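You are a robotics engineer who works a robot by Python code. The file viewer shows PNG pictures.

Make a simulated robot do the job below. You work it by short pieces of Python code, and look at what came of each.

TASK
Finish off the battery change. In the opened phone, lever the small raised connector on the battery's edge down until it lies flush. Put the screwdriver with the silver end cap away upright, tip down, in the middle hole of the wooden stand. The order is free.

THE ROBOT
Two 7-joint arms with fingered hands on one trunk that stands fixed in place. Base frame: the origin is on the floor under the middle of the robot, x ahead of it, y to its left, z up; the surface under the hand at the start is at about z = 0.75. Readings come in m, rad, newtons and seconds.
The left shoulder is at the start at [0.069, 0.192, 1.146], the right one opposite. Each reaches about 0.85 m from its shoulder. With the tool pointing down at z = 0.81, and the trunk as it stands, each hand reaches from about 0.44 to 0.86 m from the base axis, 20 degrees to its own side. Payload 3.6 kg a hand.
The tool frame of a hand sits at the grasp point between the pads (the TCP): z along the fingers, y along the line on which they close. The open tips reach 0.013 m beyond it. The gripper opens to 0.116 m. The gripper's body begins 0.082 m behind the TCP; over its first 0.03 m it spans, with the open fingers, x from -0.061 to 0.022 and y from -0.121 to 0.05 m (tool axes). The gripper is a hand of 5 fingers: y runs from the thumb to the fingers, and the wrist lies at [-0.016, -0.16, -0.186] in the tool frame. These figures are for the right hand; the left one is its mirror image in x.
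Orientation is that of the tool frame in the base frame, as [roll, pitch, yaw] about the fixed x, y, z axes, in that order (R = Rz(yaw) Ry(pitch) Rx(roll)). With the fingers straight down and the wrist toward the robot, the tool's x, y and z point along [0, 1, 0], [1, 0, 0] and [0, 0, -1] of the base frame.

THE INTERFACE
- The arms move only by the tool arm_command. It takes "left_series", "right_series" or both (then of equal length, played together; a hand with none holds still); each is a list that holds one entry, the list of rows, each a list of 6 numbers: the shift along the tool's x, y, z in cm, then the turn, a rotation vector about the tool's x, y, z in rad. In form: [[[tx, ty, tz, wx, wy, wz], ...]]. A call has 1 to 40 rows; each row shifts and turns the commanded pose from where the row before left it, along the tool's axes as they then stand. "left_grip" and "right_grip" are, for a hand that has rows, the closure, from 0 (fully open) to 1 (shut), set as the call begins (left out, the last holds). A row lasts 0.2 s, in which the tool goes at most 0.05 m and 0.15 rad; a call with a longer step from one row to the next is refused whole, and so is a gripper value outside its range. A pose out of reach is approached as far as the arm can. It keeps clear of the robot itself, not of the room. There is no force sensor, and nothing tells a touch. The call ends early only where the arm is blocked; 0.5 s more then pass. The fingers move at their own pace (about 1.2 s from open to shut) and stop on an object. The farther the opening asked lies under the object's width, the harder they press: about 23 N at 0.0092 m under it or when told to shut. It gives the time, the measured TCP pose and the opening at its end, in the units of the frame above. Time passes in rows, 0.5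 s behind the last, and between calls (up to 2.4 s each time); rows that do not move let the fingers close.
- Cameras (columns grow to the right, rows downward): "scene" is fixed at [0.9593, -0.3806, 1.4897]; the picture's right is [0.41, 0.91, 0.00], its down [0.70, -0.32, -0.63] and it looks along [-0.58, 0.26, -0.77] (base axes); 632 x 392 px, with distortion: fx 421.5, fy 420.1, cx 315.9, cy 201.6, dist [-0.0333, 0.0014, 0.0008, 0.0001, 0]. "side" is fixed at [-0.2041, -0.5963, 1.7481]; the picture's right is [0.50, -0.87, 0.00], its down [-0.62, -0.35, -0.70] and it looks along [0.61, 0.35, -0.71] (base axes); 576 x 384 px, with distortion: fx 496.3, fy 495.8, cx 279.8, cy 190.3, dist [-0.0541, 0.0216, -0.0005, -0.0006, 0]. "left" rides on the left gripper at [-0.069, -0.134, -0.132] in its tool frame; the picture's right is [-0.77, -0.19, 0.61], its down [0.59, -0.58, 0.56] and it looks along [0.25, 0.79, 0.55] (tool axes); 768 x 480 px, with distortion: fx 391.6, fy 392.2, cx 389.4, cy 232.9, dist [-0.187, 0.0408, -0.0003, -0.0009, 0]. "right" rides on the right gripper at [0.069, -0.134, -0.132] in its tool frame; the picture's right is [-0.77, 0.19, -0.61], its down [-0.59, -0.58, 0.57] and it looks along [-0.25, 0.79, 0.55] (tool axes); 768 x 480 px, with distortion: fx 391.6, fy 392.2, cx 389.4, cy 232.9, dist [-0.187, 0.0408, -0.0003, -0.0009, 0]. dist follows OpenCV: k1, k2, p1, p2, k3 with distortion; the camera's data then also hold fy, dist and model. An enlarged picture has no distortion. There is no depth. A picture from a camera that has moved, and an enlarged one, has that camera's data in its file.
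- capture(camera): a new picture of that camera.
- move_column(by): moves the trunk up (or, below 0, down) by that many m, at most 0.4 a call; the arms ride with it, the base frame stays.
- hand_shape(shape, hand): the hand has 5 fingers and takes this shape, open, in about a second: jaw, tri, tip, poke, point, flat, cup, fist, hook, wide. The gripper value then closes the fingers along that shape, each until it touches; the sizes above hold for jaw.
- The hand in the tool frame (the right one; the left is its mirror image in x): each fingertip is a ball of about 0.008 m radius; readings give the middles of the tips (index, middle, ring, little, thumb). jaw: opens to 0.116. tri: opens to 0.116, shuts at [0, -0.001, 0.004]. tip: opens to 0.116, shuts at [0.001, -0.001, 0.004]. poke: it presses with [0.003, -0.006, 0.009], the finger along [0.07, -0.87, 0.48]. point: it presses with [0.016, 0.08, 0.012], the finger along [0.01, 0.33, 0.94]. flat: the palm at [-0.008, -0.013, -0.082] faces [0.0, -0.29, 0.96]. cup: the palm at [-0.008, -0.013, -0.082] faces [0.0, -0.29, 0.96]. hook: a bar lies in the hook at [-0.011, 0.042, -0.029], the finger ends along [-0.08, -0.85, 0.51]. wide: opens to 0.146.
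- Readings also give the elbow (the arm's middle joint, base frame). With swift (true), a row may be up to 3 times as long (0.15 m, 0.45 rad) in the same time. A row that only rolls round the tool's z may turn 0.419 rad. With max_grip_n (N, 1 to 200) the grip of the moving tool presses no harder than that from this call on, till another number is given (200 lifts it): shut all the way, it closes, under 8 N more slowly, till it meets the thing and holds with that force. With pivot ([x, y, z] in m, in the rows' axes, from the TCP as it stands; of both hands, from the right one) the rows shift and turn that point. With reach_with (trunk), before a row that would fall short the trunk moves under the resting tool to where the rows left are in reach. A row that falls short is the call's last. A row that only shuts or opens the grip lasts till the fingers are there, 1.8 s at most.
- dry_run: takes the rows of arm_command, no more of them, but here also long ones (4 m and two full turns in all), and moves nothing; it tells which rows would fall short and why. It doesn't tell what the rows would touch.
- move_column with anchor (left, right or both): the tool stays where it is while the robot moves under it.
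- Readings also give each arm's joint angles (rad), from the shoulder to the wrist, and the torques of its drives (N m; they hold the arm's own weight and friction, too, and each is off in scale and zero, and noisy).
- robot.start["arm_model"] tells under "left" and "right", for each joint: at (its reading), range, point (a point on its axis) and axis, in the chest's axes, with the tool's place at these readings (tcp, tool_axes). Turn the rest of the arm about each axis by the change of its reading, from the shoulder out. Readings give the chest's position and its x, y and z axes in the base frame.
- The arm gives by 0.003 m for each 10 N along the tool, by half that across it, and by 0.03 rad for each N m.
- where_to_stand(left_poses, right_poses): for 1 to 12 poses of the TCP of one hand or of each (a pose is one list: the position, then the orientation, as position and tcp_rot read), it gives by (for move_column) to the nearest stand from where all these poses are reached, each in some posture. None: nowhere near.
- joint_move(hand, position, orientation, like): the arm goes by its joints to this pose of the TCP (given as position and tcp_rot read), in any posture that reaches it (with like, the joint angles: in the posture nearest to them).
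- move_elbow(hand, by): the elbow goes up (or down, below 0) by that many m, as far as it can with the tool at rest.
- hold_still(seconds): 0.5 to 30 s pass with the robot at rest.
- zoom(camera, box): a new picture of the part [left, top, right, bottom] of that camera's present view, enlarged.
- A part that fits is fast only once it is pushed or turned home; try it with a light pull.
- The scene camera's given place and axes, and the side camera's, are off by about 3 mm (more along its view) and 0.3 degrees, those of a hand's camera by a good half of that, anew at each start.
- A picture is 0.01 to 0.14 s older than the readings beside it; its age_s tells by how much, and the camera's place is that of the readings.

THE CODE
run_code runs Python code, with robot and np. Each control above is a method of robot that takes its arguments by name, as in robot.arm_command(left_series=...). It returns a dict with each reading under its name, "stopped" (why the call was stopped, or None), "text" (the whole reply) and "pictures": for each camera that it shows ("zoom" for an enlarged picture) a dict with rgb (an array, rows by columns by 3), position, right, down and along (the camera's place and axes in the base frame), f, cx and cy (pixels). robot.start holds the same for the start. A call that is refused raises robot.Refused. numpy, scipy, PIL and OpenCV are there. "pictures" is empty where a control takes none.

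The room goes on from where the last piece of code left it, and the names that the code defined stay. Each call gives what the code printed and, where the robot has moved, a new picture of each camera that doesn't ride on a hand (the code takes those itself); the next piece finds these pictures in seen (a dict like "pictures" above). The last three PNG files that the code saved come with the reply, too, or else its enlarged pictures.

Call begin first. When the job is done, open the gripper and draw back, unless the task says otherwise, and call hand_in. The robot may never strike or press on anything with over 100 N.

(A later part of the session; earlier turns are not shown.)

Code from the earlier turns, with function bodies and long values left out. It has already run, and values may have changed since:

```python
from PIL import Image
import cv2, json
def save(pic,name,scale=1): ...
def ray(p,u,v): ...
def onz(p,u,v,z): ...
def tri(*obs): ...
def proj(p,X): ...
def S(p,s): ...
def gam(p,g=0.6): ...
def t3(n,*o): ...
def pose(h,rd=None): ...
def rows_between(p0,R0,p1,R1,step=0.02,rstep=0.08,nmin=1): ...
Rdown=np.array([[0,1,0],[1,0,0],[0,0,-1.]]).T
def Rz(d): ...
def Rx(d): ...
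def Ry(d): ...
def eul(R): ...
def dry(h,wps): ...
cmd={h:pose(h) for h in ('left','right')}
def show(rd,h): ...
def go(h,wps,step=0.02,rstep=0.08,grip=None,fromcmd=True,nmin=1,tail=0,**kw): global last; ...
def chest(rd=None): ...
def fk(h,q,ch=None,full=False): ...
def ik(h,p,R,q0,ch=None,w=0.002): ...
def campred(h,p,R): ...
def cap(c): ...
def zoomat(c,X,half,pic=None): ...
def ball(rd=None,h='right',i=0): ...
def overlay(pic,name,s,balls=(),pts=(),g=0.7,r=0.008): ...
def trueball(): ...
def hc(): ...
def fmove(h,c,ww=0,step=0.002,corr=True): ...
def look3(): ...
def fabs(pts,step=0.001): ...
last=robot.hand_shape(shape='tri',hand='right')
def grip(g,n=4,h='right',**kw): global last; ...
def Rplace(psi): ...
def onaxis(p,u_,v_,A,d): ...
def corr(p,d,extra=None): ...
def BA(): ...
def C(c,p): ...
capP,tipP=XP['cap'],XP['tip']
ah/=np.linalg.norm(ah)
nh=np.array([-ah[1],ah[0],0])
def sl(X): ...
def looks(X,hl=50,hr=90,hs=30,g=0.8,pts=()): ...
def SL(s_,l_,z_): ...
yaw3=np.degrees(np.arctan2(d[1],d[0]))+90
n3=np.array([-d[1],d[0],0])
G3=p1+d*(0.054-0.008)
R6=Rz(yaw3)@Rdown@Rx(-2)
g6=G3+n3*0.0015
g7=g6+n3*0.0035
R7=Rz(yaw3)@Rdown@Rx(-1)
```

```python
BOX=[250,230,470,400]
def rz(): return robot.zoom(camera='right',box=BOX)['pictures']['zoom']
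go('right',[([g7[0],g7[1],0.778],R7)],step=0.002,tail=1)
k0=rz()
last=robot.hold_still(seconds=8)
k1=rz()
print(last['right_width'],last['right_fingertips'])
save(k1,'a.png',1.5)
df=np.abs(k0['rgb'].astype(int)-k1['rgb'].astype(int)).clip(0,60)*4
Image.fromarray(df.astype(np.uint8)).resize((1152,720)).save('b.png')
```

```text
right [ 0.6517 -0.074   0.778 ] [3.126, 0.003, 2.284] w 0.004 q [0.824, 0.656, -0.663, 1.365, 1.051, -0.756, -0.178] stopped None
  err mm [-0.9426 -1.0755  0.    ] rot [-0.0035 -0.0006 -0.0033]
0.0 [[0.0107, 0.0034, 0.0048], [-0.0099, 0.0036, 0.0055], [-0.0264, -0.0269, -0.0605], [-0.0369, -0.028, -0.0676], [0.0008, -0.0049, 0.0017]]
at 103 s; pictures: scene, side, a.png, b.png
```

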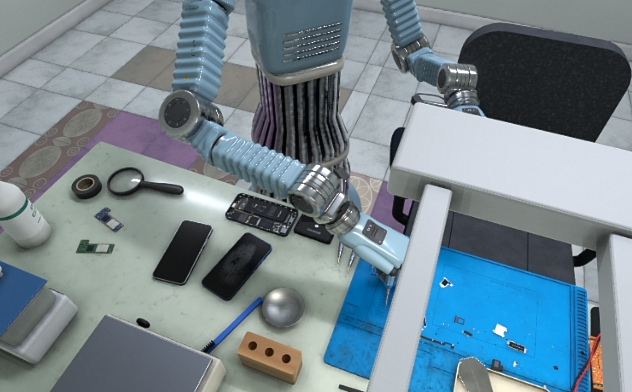

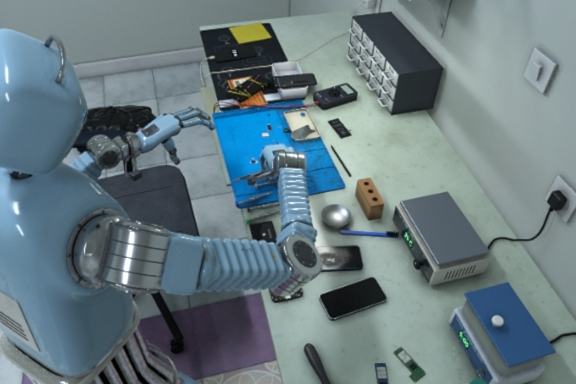

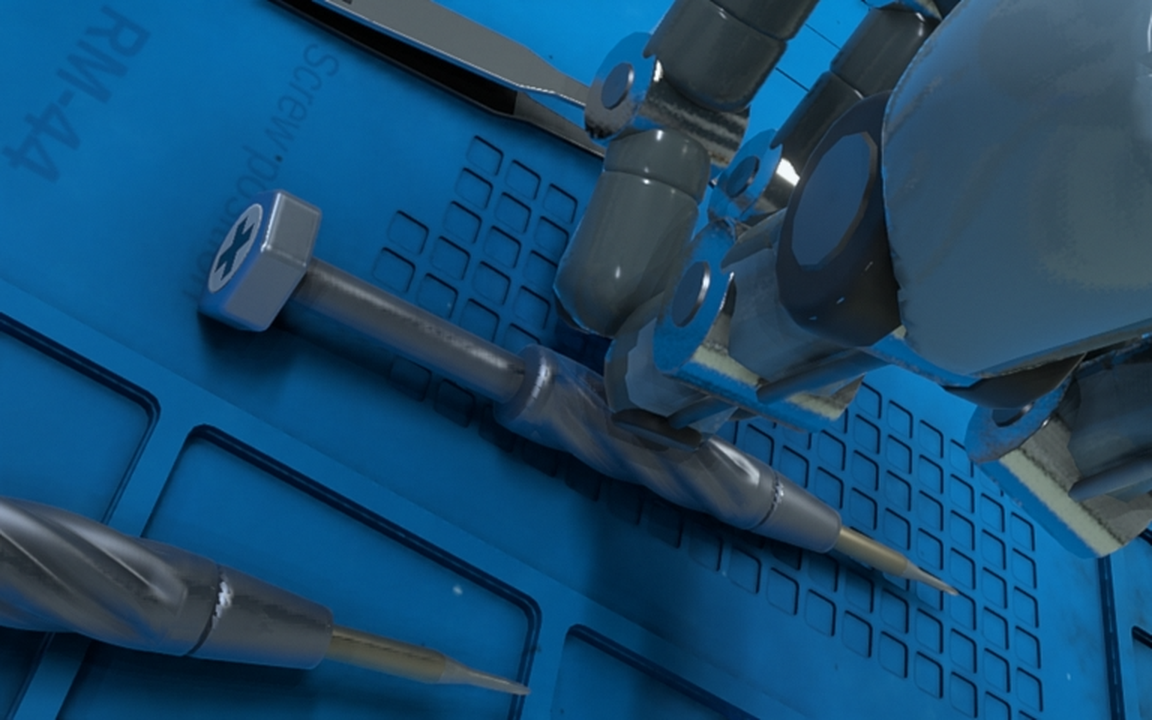

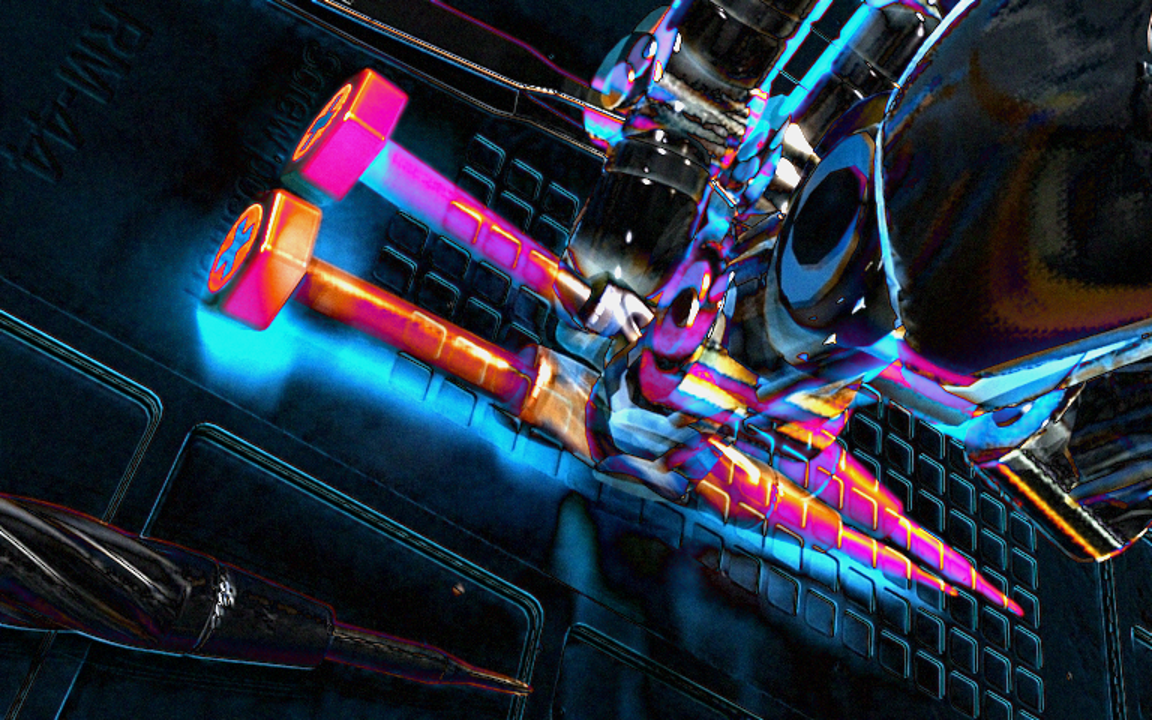

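```python
go('right',[([g7[0],g7[1],0.835],R7)],step=0.01,tail=1)
grip(0.9,n=3)
V=looks(SL(55,8,0.76),55,110,45)
a,b,c=V
Lc=C('left',cap('left'))
pt=np.array([0.615,-0.065,0.885])
x=Lc['position']-pt;x/=np.linalg.norm(x);z=np.array([0,0,-1.]);z-=x*(x@z);z/=np.linalg.norm(z)
Rv=np.c_[x,np.cross(z,x),z];print(eul(Rv),proj(Lc,pt))
go('right',[(pt,Rv)],tail=2)
def profile(name,xoff=0.0,half=45):
    p,R=pose('right');p=cmd['right'][0]
    z=C('left',zoomat('left',p+R@[0,0.005,-0.005],half))
    ys=np.linspace(0.045,-0.035,1120);zs=np.linspace(-0.032,0.018,700)
    Y,Z=np.meshgrid(ys,zs);X=p+R[:,0]*xoff+Y[...,None]*R[:,1]+Z[...,None]*R[:,2]-z['position']
    dd=X@z['along'];mu=(z['f']*(X@z['right'])/dd+z['cx']).astype(np.float32);mv=(z['f']*(X@z['down'])/dd+z['cy']).astype(np.float32)
    im=cv2.remap(gam(z,0.7)['rgb'],mu,mv,cv2.INTER_CUBIC)
    for yy in range(-35,46,5): cv2.line(im,(int((45-yy)*14),0),(int((45-yy)*14),12),(255,0,0),1);cv2.putText(im,str(yy),(int((45-yy)*14),26),0,0.4,(255,0,0))
    for zz in range(-30,19,5): cv2.line(im,(0,int((zz+32)*14)),(12,int((zz+32)*14)),(255,0,0),1);cv2.putText(im,str(zz),(14,int((zz+32)*14)),0,0.4,(255,0,0))
    for i in (0,4):
        f=np.array(last['right_fingertips'][i])*1000;cv2.circle(im,(int((45-f[1])*14),int((f[2]+32)*14)),112,(255,60,60),1)
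    Image.fromarray(im).save(name)
profile('c.png',0.004)
```

```text
right [ 0.6521 -0.0725  0.8352] [3.126, 0.003, 2.284] w 0.0 q [0.878, 0.714, -0.627, 1.475, 1.054, -0.871, -0.087] stopped None
  err mm [-0.5426  0.4245  0.2   ] rot [-0.0035 -0.0006 -0.0033]
0.9 0.0114 [[0.0103, 0.0134, 0.004], [-0.0098, 0.014, 0.005], [0.0, -0.0136, 0.0035]]
[3.141592653589793, -0.10680318782606402, 2.4486313053406636] [577.429  103.5832]
right [ 0.6157 -0.0659  0.8844] [3.139, -0.104, 2.452] w 0.0114 q [0.915, 0.78, -0.569, 1.527, 1.349, -1.016, -0.244] stopped None
  err mm [ 0.7 -0.9 -0.6] rot [ 0.0002 -0.0038  0.0031]
at 108 s; pictures: scene, side, a.png, b.png, c.png
```

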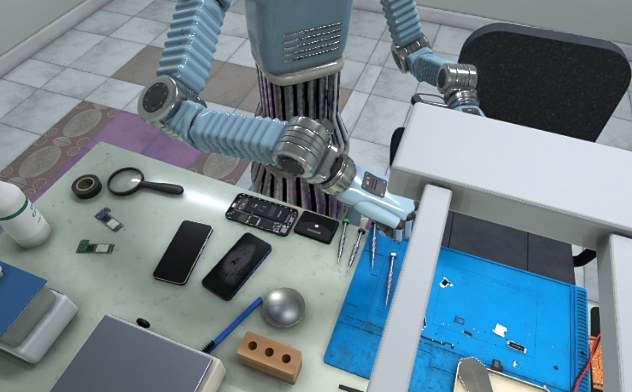

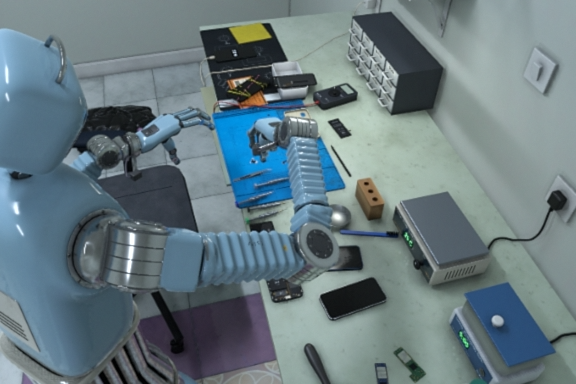

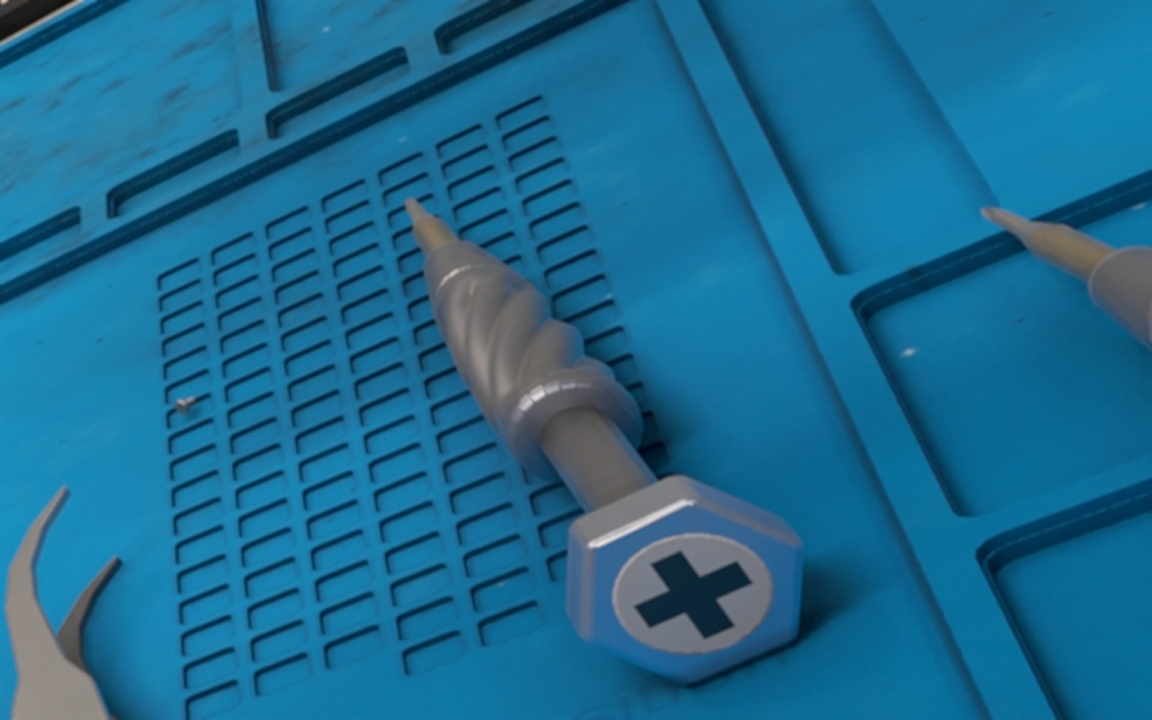

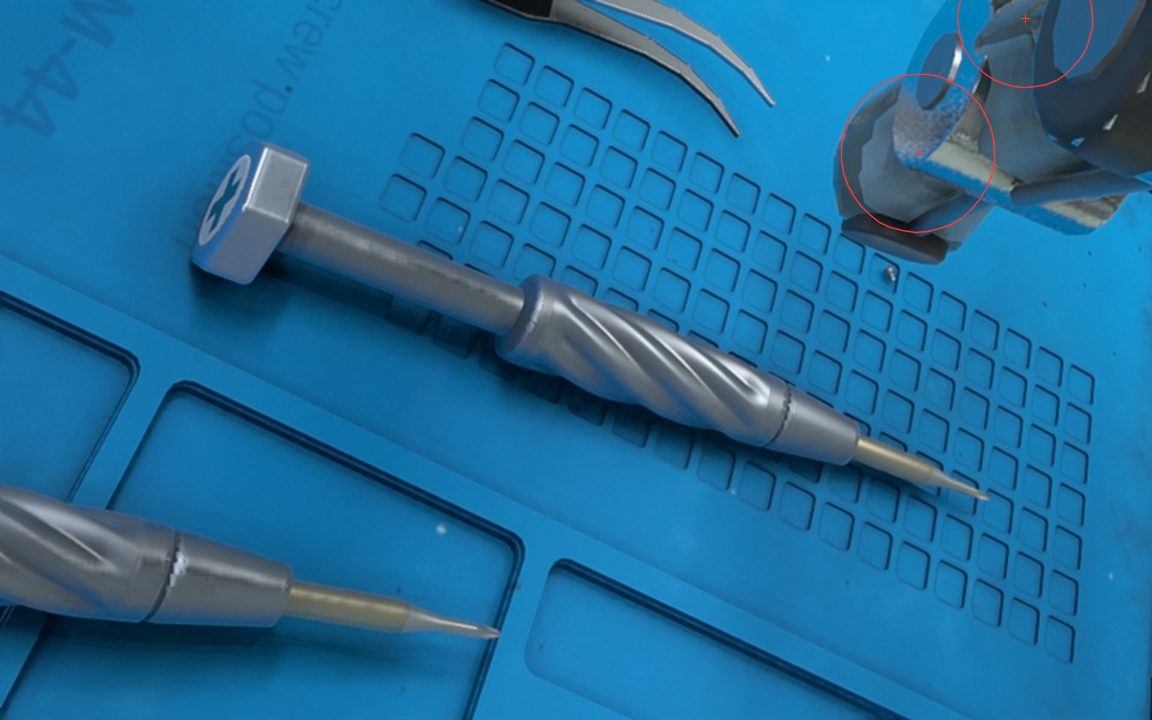

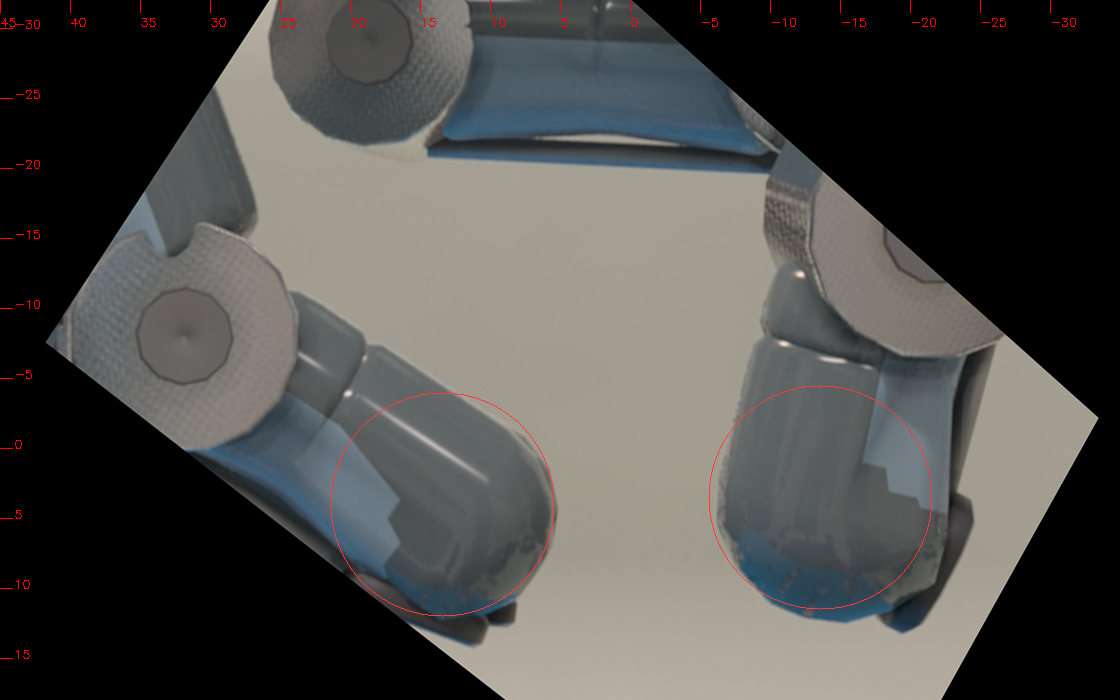

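```python
cap3,e1=tri((a,693,593),(b,226,199));tip3,e2=tri((a,409,200),(b,989,497))
print(sl(cap3),e1,sl(tip3),e2)
for uv in [(0,283),(300,140),(580,0)]: print('far wall top',sl(onz(a,*uv,0.7562)))
for uv in [(0,302),(300,158),(620,2)]: print('far wall foot',sl(onz(a,*uv,0.7535)))
for uv in [(112,215),(272,137),(442,55),(108,190),(235,128),(405,45)]: print('bins',sl(onz(a,*uv,0.7562)))
print('tw tips',sl(tri((a,66,487),(b,775,104))[0]),sl(tri((a,118,558),(b,740,135))[0]))
print('screw',sl(tri((a,186,404),(b,890,273))[0]))
def topview(cam,name,s0=-20,s1=220,l0=-60,l1=100,z=0.755,k=5,pic=None):
    p=pic or C(cam,zoomat(cam,SL((s0+s1)/2,(l0+l1)/2,z),170))
    ss=np.arange(s0,s1,1/k);ll=np.arange(l1,l0,-1/k);Sg,Lg=np.meshgrid(ss,ll)
    X=capP+Sg[...,None]*ah/1000+Lg[...,None]*nh/1000;X[...,2]=z;X=X-p['position']
    dd=X@p['along'];mu=(p['f']*(X@p['right'])/dd+p['cx']).astype(np.float32);mv=(p['f']*(X@p['down'])/dd+p['cy']).astype(np.float32)
    im=cv2.remap(gam(p,0.8)['rgb'],mu,mv,cv2.INTER_CUBIC)
    for s_ in range(s0,s1,20): cv2.putText(im,'|'+str(s_),(int((s_-s0)*k)-2,14),0,0.5,(255,0,0))
    for l_ in range(l0,l1,20): cv2.putText(im,'-'+str(l_),(0,int((l1-l_)*k)+4),0,0.5,(255,0,0))
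    Image.fromarray(im).save(name)
topview('right','a.png');topview('left','b.png')
```

```text
[ -0.4   5.1 762. ] [0.31, 0.31] [117.1   9.5 757.1] [0.35, 0.35]
far wall top [157.6  55.3 756.2]
far wall top [153.1  16.4 756.2]
far wall top [151.3 -16.4 756.2]
far wall foot [158.5  56.8 753.5]
far wall foot [154.6  17.7 753.5]
far wall foot [151.7 -19.6 753.5]
bins [160.8  39.7 756.2]
bins [158.8  19.1 756.2]
bins [156.5  -1.5 756.2]
bins [170.2  39.2 756.2]
bins [168.4  22.5 756.2]
bins [166.1   1.3 756.2]
tw tips [ 67.7  50.  765. ] [ 68.1  50.  754.7]
screw [ 97.9  38.9 754.7]
at 108 s; pictures: a.png, b.png
```

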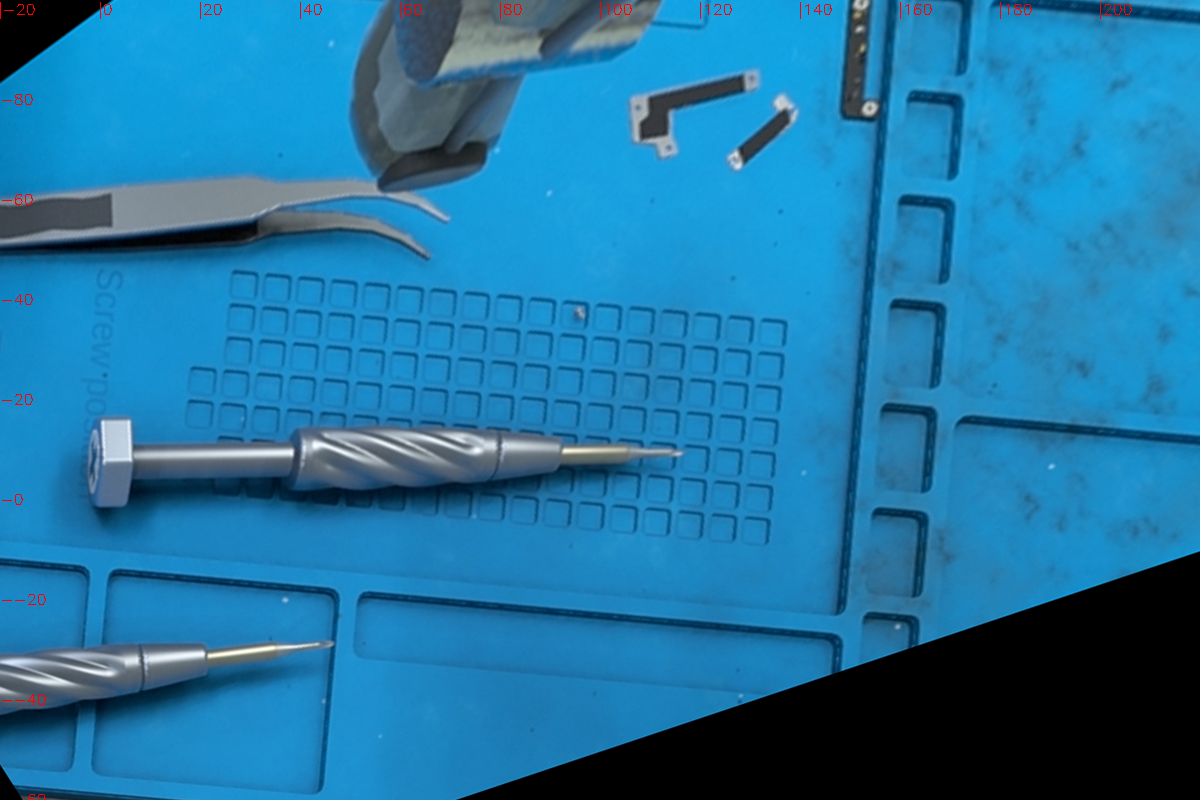

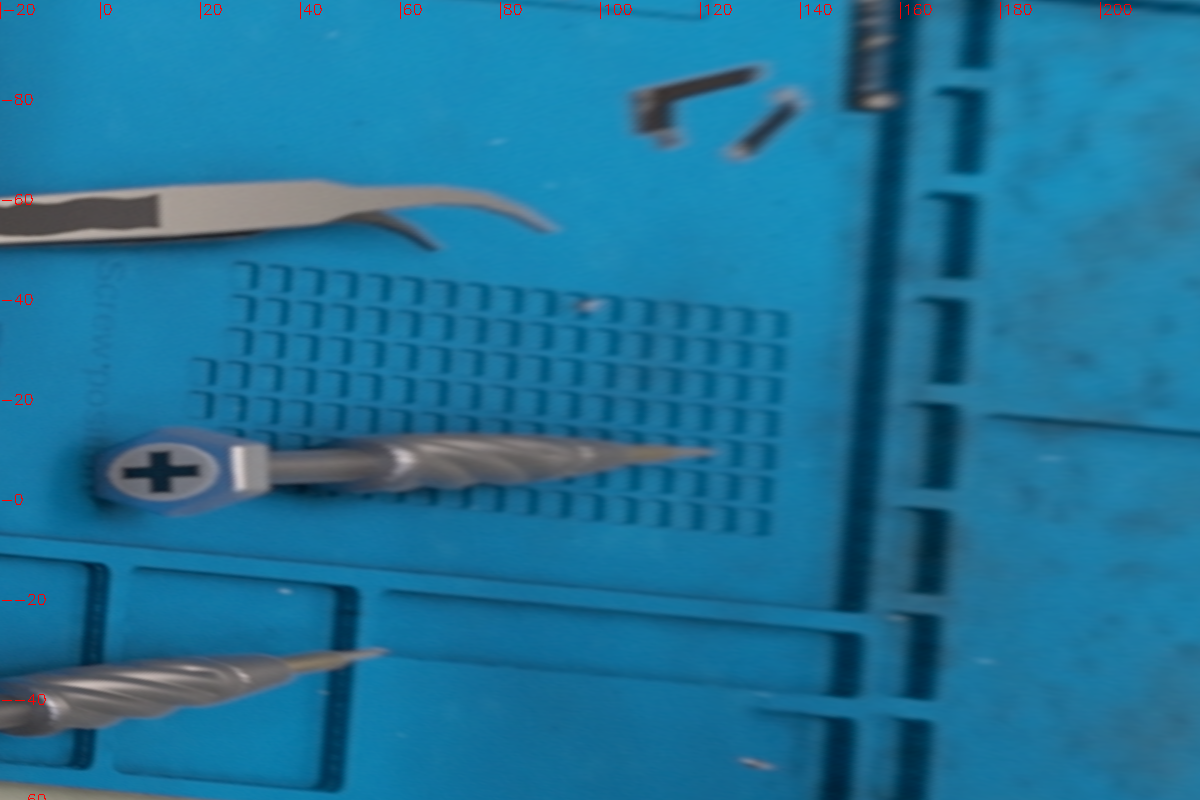

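```python
yaw4=52.3
R8=Rz(yaw4)@Rdown@Rx(1)
print(dry('right',[(SL(53,8.5,0.80),R8),(SL(53,8.5,0.768),R8),(SL(83,10,0.766),R8),(SL(129,10,0.766),R8),(SL(129,10,0.9),R8)])[:150])
go('right',[(SL(53,8.3,0.81),R8)],grip=0.86)
go('right',[(SL(53,8.3,0.775),R8)],step=0.006)
go('right',[(SL(53,8.3,0.7678),R8)],step=0.002,tail=2)
print('   ',last['right_joint torques'],[sl(ball(i=i)) for i in (0,1,4)])
V=looks(SL(60,10,0.762),50,110,pts=[SL(52,7,0.76)])
```

```text
every row is in reach
right fingertips at the last pose, as now bent (base frame): [[0.708, -0.106, 0.895], [0.724, -0.118, 0.895], [0.711, -0.159, 0.
right [ 0.6476 -0.0773  0.8099] [-3.126, 0.0, 2.483] w 0.0142 q [0.897, 0.682, -0.618, 1.3, 1.319, -0.902, -0.503] stopped None
  err mm [-1.6562 -0.5599 -0.1   ] rot [ 0.0015 -0.0011 -0.0006]
right [ 0.6494 -0.0762  0.7742] [-3.126, 0.0, 2.481] w 0.0142 q [0.871, 0.634, -0.627, 1.218, 1.326, -0.853, -0.585] stopped None
  err mm [ 0.1438  0.5401 -0.8   ] rot [ 0.0015 -0.0011 -0.0026]
right [ 0.6501 -0.0775  0.7672] [-3.124, 0.002, 2.481] w 0.0147 q [0.88, 0.635, -0.654, 1.197, 1.349, -0.829, -0.599] stopped None
  err mm [ 0.8438 -0.7599 -0.6   ] rot [-0.0013 -0.0015 -0.0026]
    [14.33, 5.39, 5.79, 3.81, 0.53, 0.91, 0.05] [array([ 44.2,  22.7, 762.1]), array([ 63.3,  24.6, 762.4]), array([ 54.2,  -8.4, 763.1])]
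at 113 s; pictures: scene, side, a.png, b.png, c.png
```

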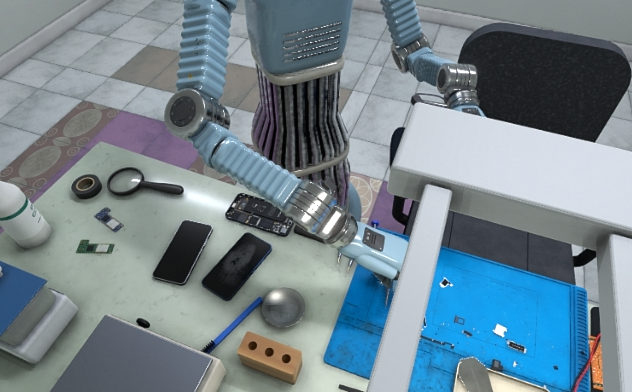

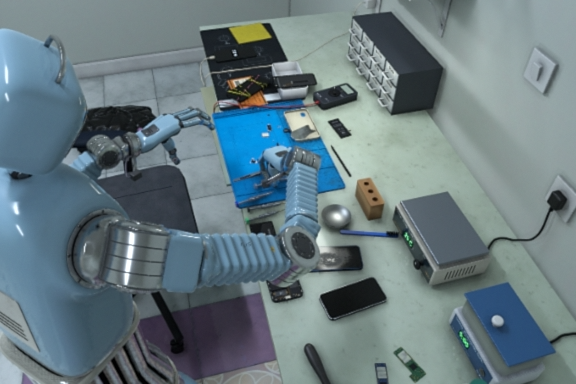

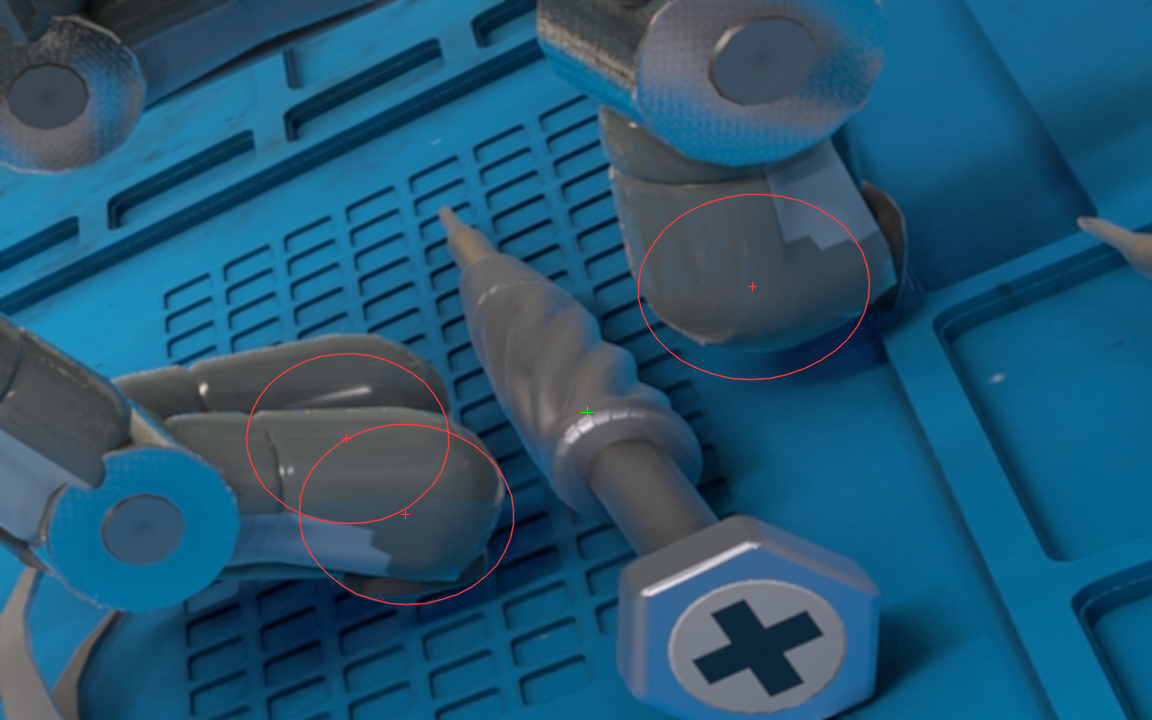

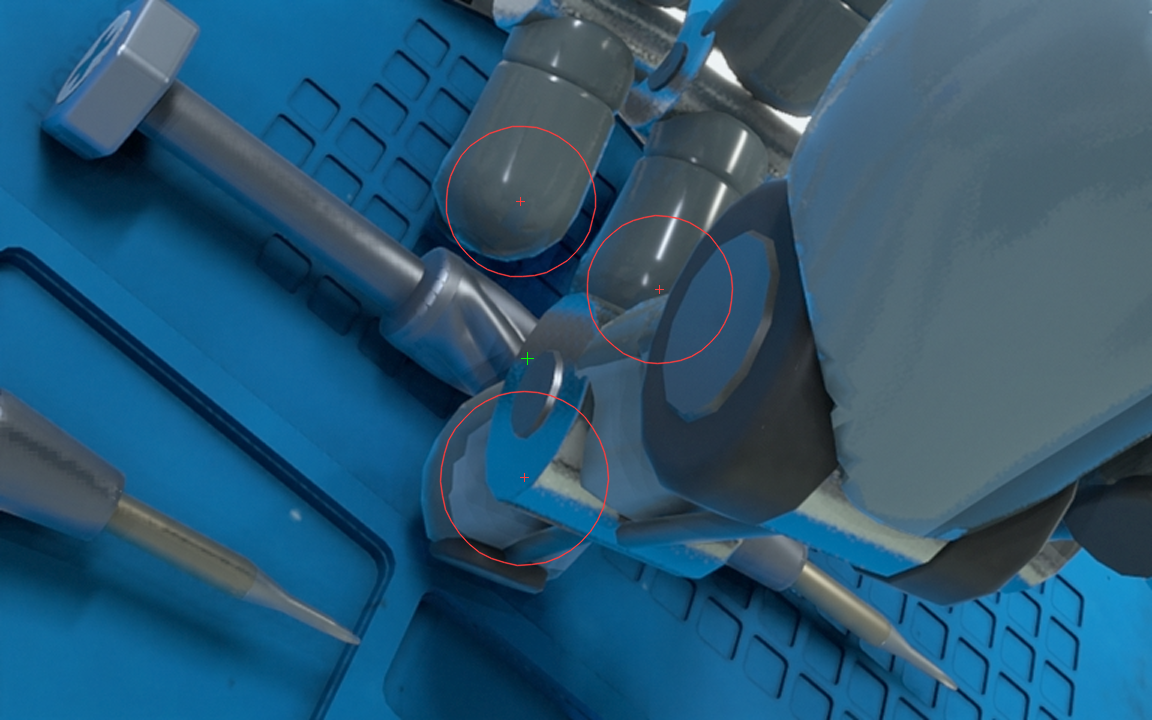

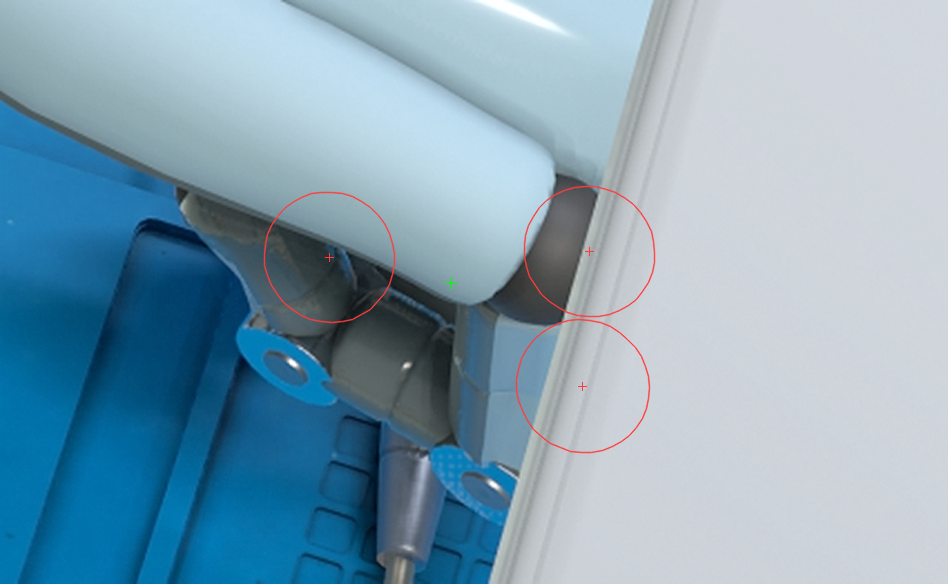

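```python
grip(1.0,n=5,max_grip_n=2)
go('right',[(SL(81,10.5,0.7678),R8)],step=0.004,tail=1)
print('   ',last['right_joint torques'],last['right_fingertips'],[sl(ball(i=i)) for i in (0,1,4)])
V=looks(SL(85,10,0.762),50,110,pts=[SL(80,9.5,0.76)])
```

```text
1.0 0.004 [[0.0089, 0.0111, 0.0045], [-0.0102, 0.0108, 0.0035], [-0.0003, -0.0118, 0.004]]
right [ 0.6712 -0.0926  0.7694] [-3.126, 0.0, 2.481] w 0.0039 q [0.93, 0.604, -0.623, 1.04, 1.429, -0.853, -0.742] stopped None
  err mm [-0.9673  0.3858  1.6   ] rot [ 0.0015 -0.0011 -0.0026]
    [16.17, 5.59, 5.82, 3.47, 0.36, 0.89, 0.02] [[0.0097, 0.0104, 0.0048], [-0.0102, 0.0108, 0.0035], [-0.026, -0.0278, -0.0546], [-0.0368, -0.0284, -0.0639], [-0.0001, -0.0108, 0.0032]] [array([ 70. ,  20.2, 764.4]), array([ 89.8,  21.3, 765.7]), array([ 80.5,  -0.7, 766.4])]
at 116 s; pictures: scene, side, a.png, b.png, c.png
```

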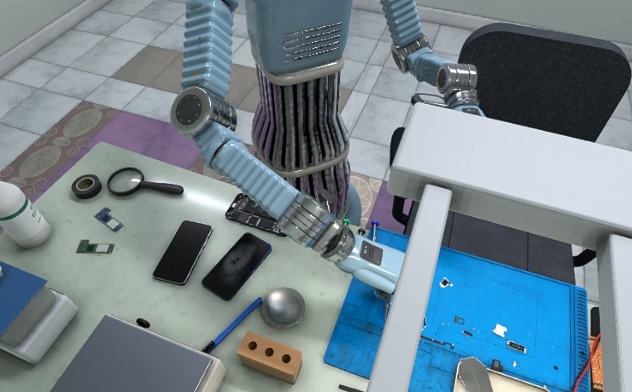

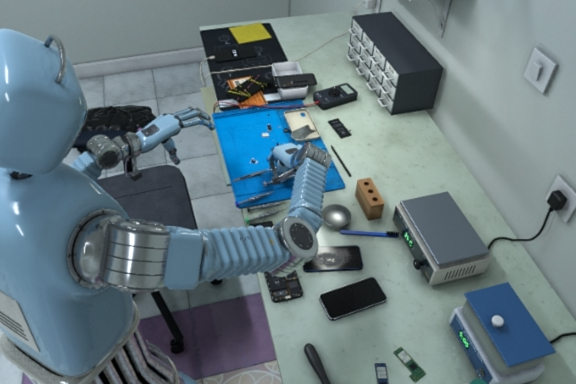

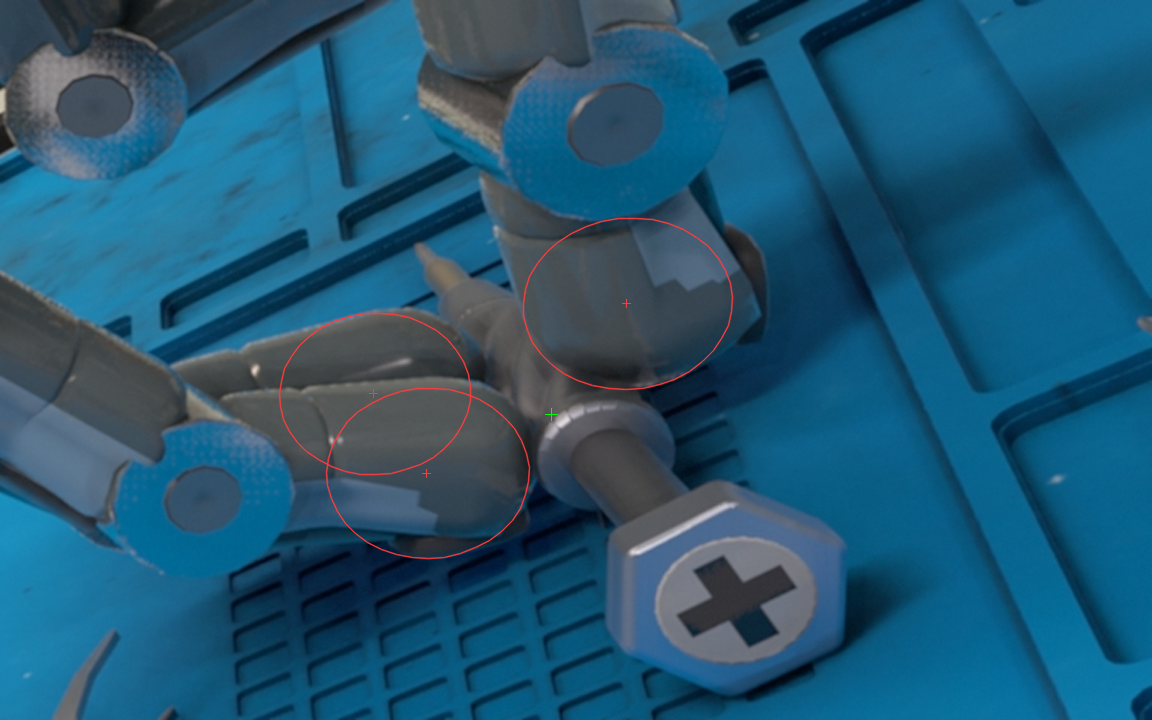

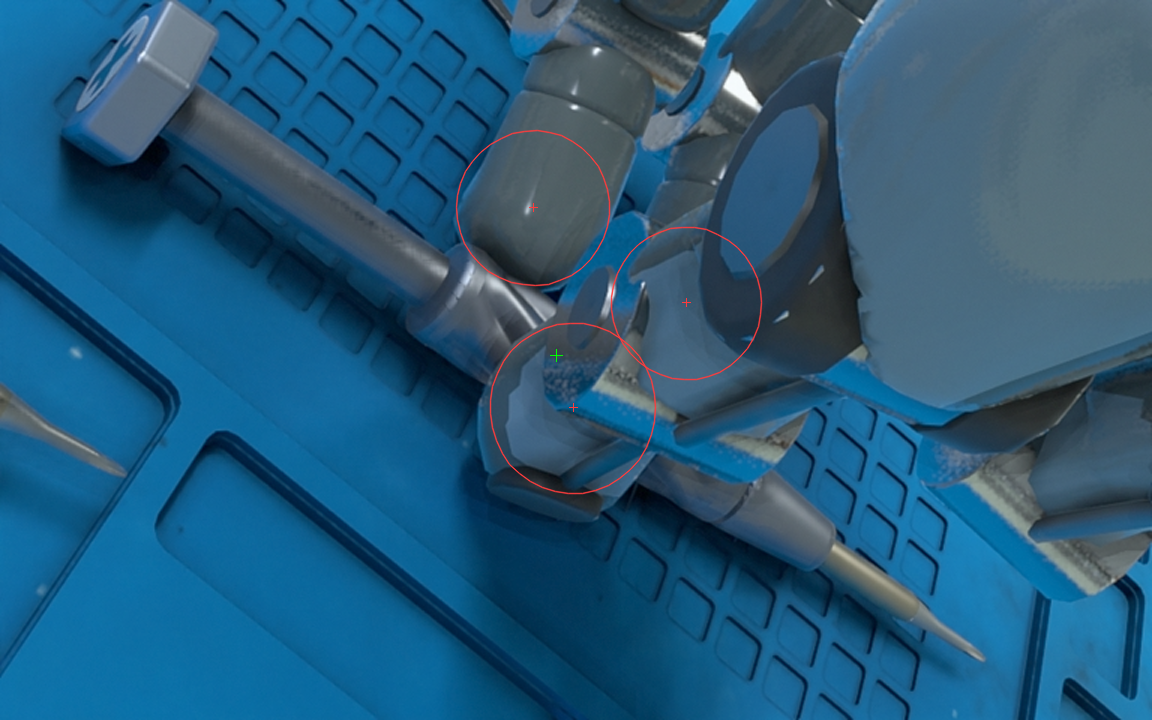

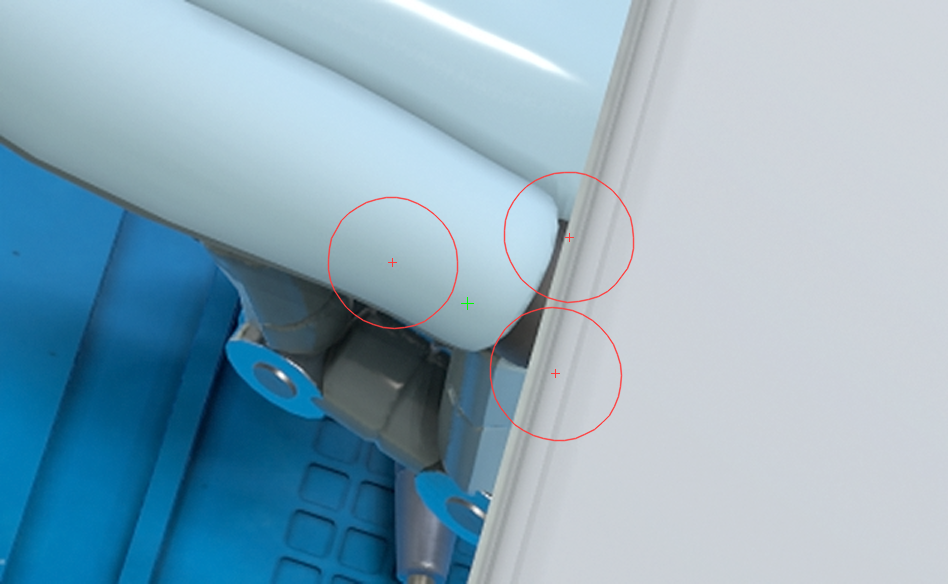

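```python
R9=Rz(yaw4)@Rdown@Rx(-0.5)
grip(0.89,n=3)
go('right',[(SL(80.5,10.5,0.7665),R9)],step=0.001,tail=1)
print('   ',last['right_joint torques'],[sl(ball(i=i)) for i in (0,1,4)])
go('right',[(SL(80.5,10.5,0.7648),R9)],step=0.001,tail=1)
print('   ',last['right_joint torques'],[sl(ball(i=i)) for i in (0,1,4)])
grip(1.0,n=5,max_grip_n=2)
go('right',[(SL(80.5,10.5,0.773),R9),(SL(128.5,10.5,0.773),R9),(SL(128.5,10.5,0.7675),R9)],step=0.012,nmin=2,tail=1)
print('   ',last['right_joint torques'],last['right_fingertips'],[sl(ball(i=i)) for i in (0,1,4)])
V=looks(SL(125,10,0.762),45,115,pts=[SL(128,10,0.7613)])
```

```text
0.89 0.0123 [[0.0083, 0.014, 0.0052], [-0.0101, 0.0141, 0.0051], [0.0, -0.0165, 0.0037]]
right [ 0.673  -0.0929  0.7669] [3.131, 0.001, 2.481] w 0.0123 q [0.911, 0.602, -0.609, 1.044, 1.443, -0.834, -0.77] stopped None
  err mm [ 1.2166 -0.2345  0.4   ] rot [ 0.0009 -0.0019 -0.0026]
    [15.83, 6.11, 6.14, 4.57, 0.65, 0.84, 0.05] [array([ 72.8,  24.9, 761.8]), array([ 91.2,  25.6, 762. ]), array([ 82.2,  -5.4, 763. ])]
right [ 0.6731 -0.093   0.7667] [3.133, 0.001, 2.481] w 0.0126 q [0.913, 0.6, -0.609, 1.04, 1.443, -0.836, -0.771] stopped None
  err mm [ 1.3166 -0.3345  1.9   ] rot [-0.0007 -0.0007 -0.0026]
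    [15.53, 5.69, 5.2, 3.53, 0.51, 0.65, -0.01] [array([ 72.2,  24.9, 763. ]), array([ 91.3,  25.6, 761.7]), array([ 82.3,  -5.4, 762.9])]
1.0 0.0037 [[0.01, 0.0106, 0.004], [-0.009, 0.0113, 0.0053], [0.0, -0.0103, 0.0035]]
right [ 0.708  -0.124   0.7684] [3.131, 0.001, 2.481] w 0.0001 q [1.04, 0.527, -0.534, 0.684, 1.562, -0.906, -1.058] stopped None
  err mm [-0.6438 -0.5886  0.9   ] rot [ 0.0009 -0.0019 -0.0026]
    [17.21, 6.63, 4.81, 3.98, 0.88, 0.47, -0.02] [[0.0089, 0.0056, 0.0044], [-0.0087, 0.0059, 0.0038], [-0.0255, -0.027, -0.0548], [-0.0373, -0.0291, -0.0638], [0.0002, -0.0052, 0.0019]] [array([119.3,  15. , 764.1]), array([136.9,  15.9, 764.7]), array([128.4,   4.5, 766.4])]
at 123 s; pictures: scene, side, a.png, b.png, c.png
```

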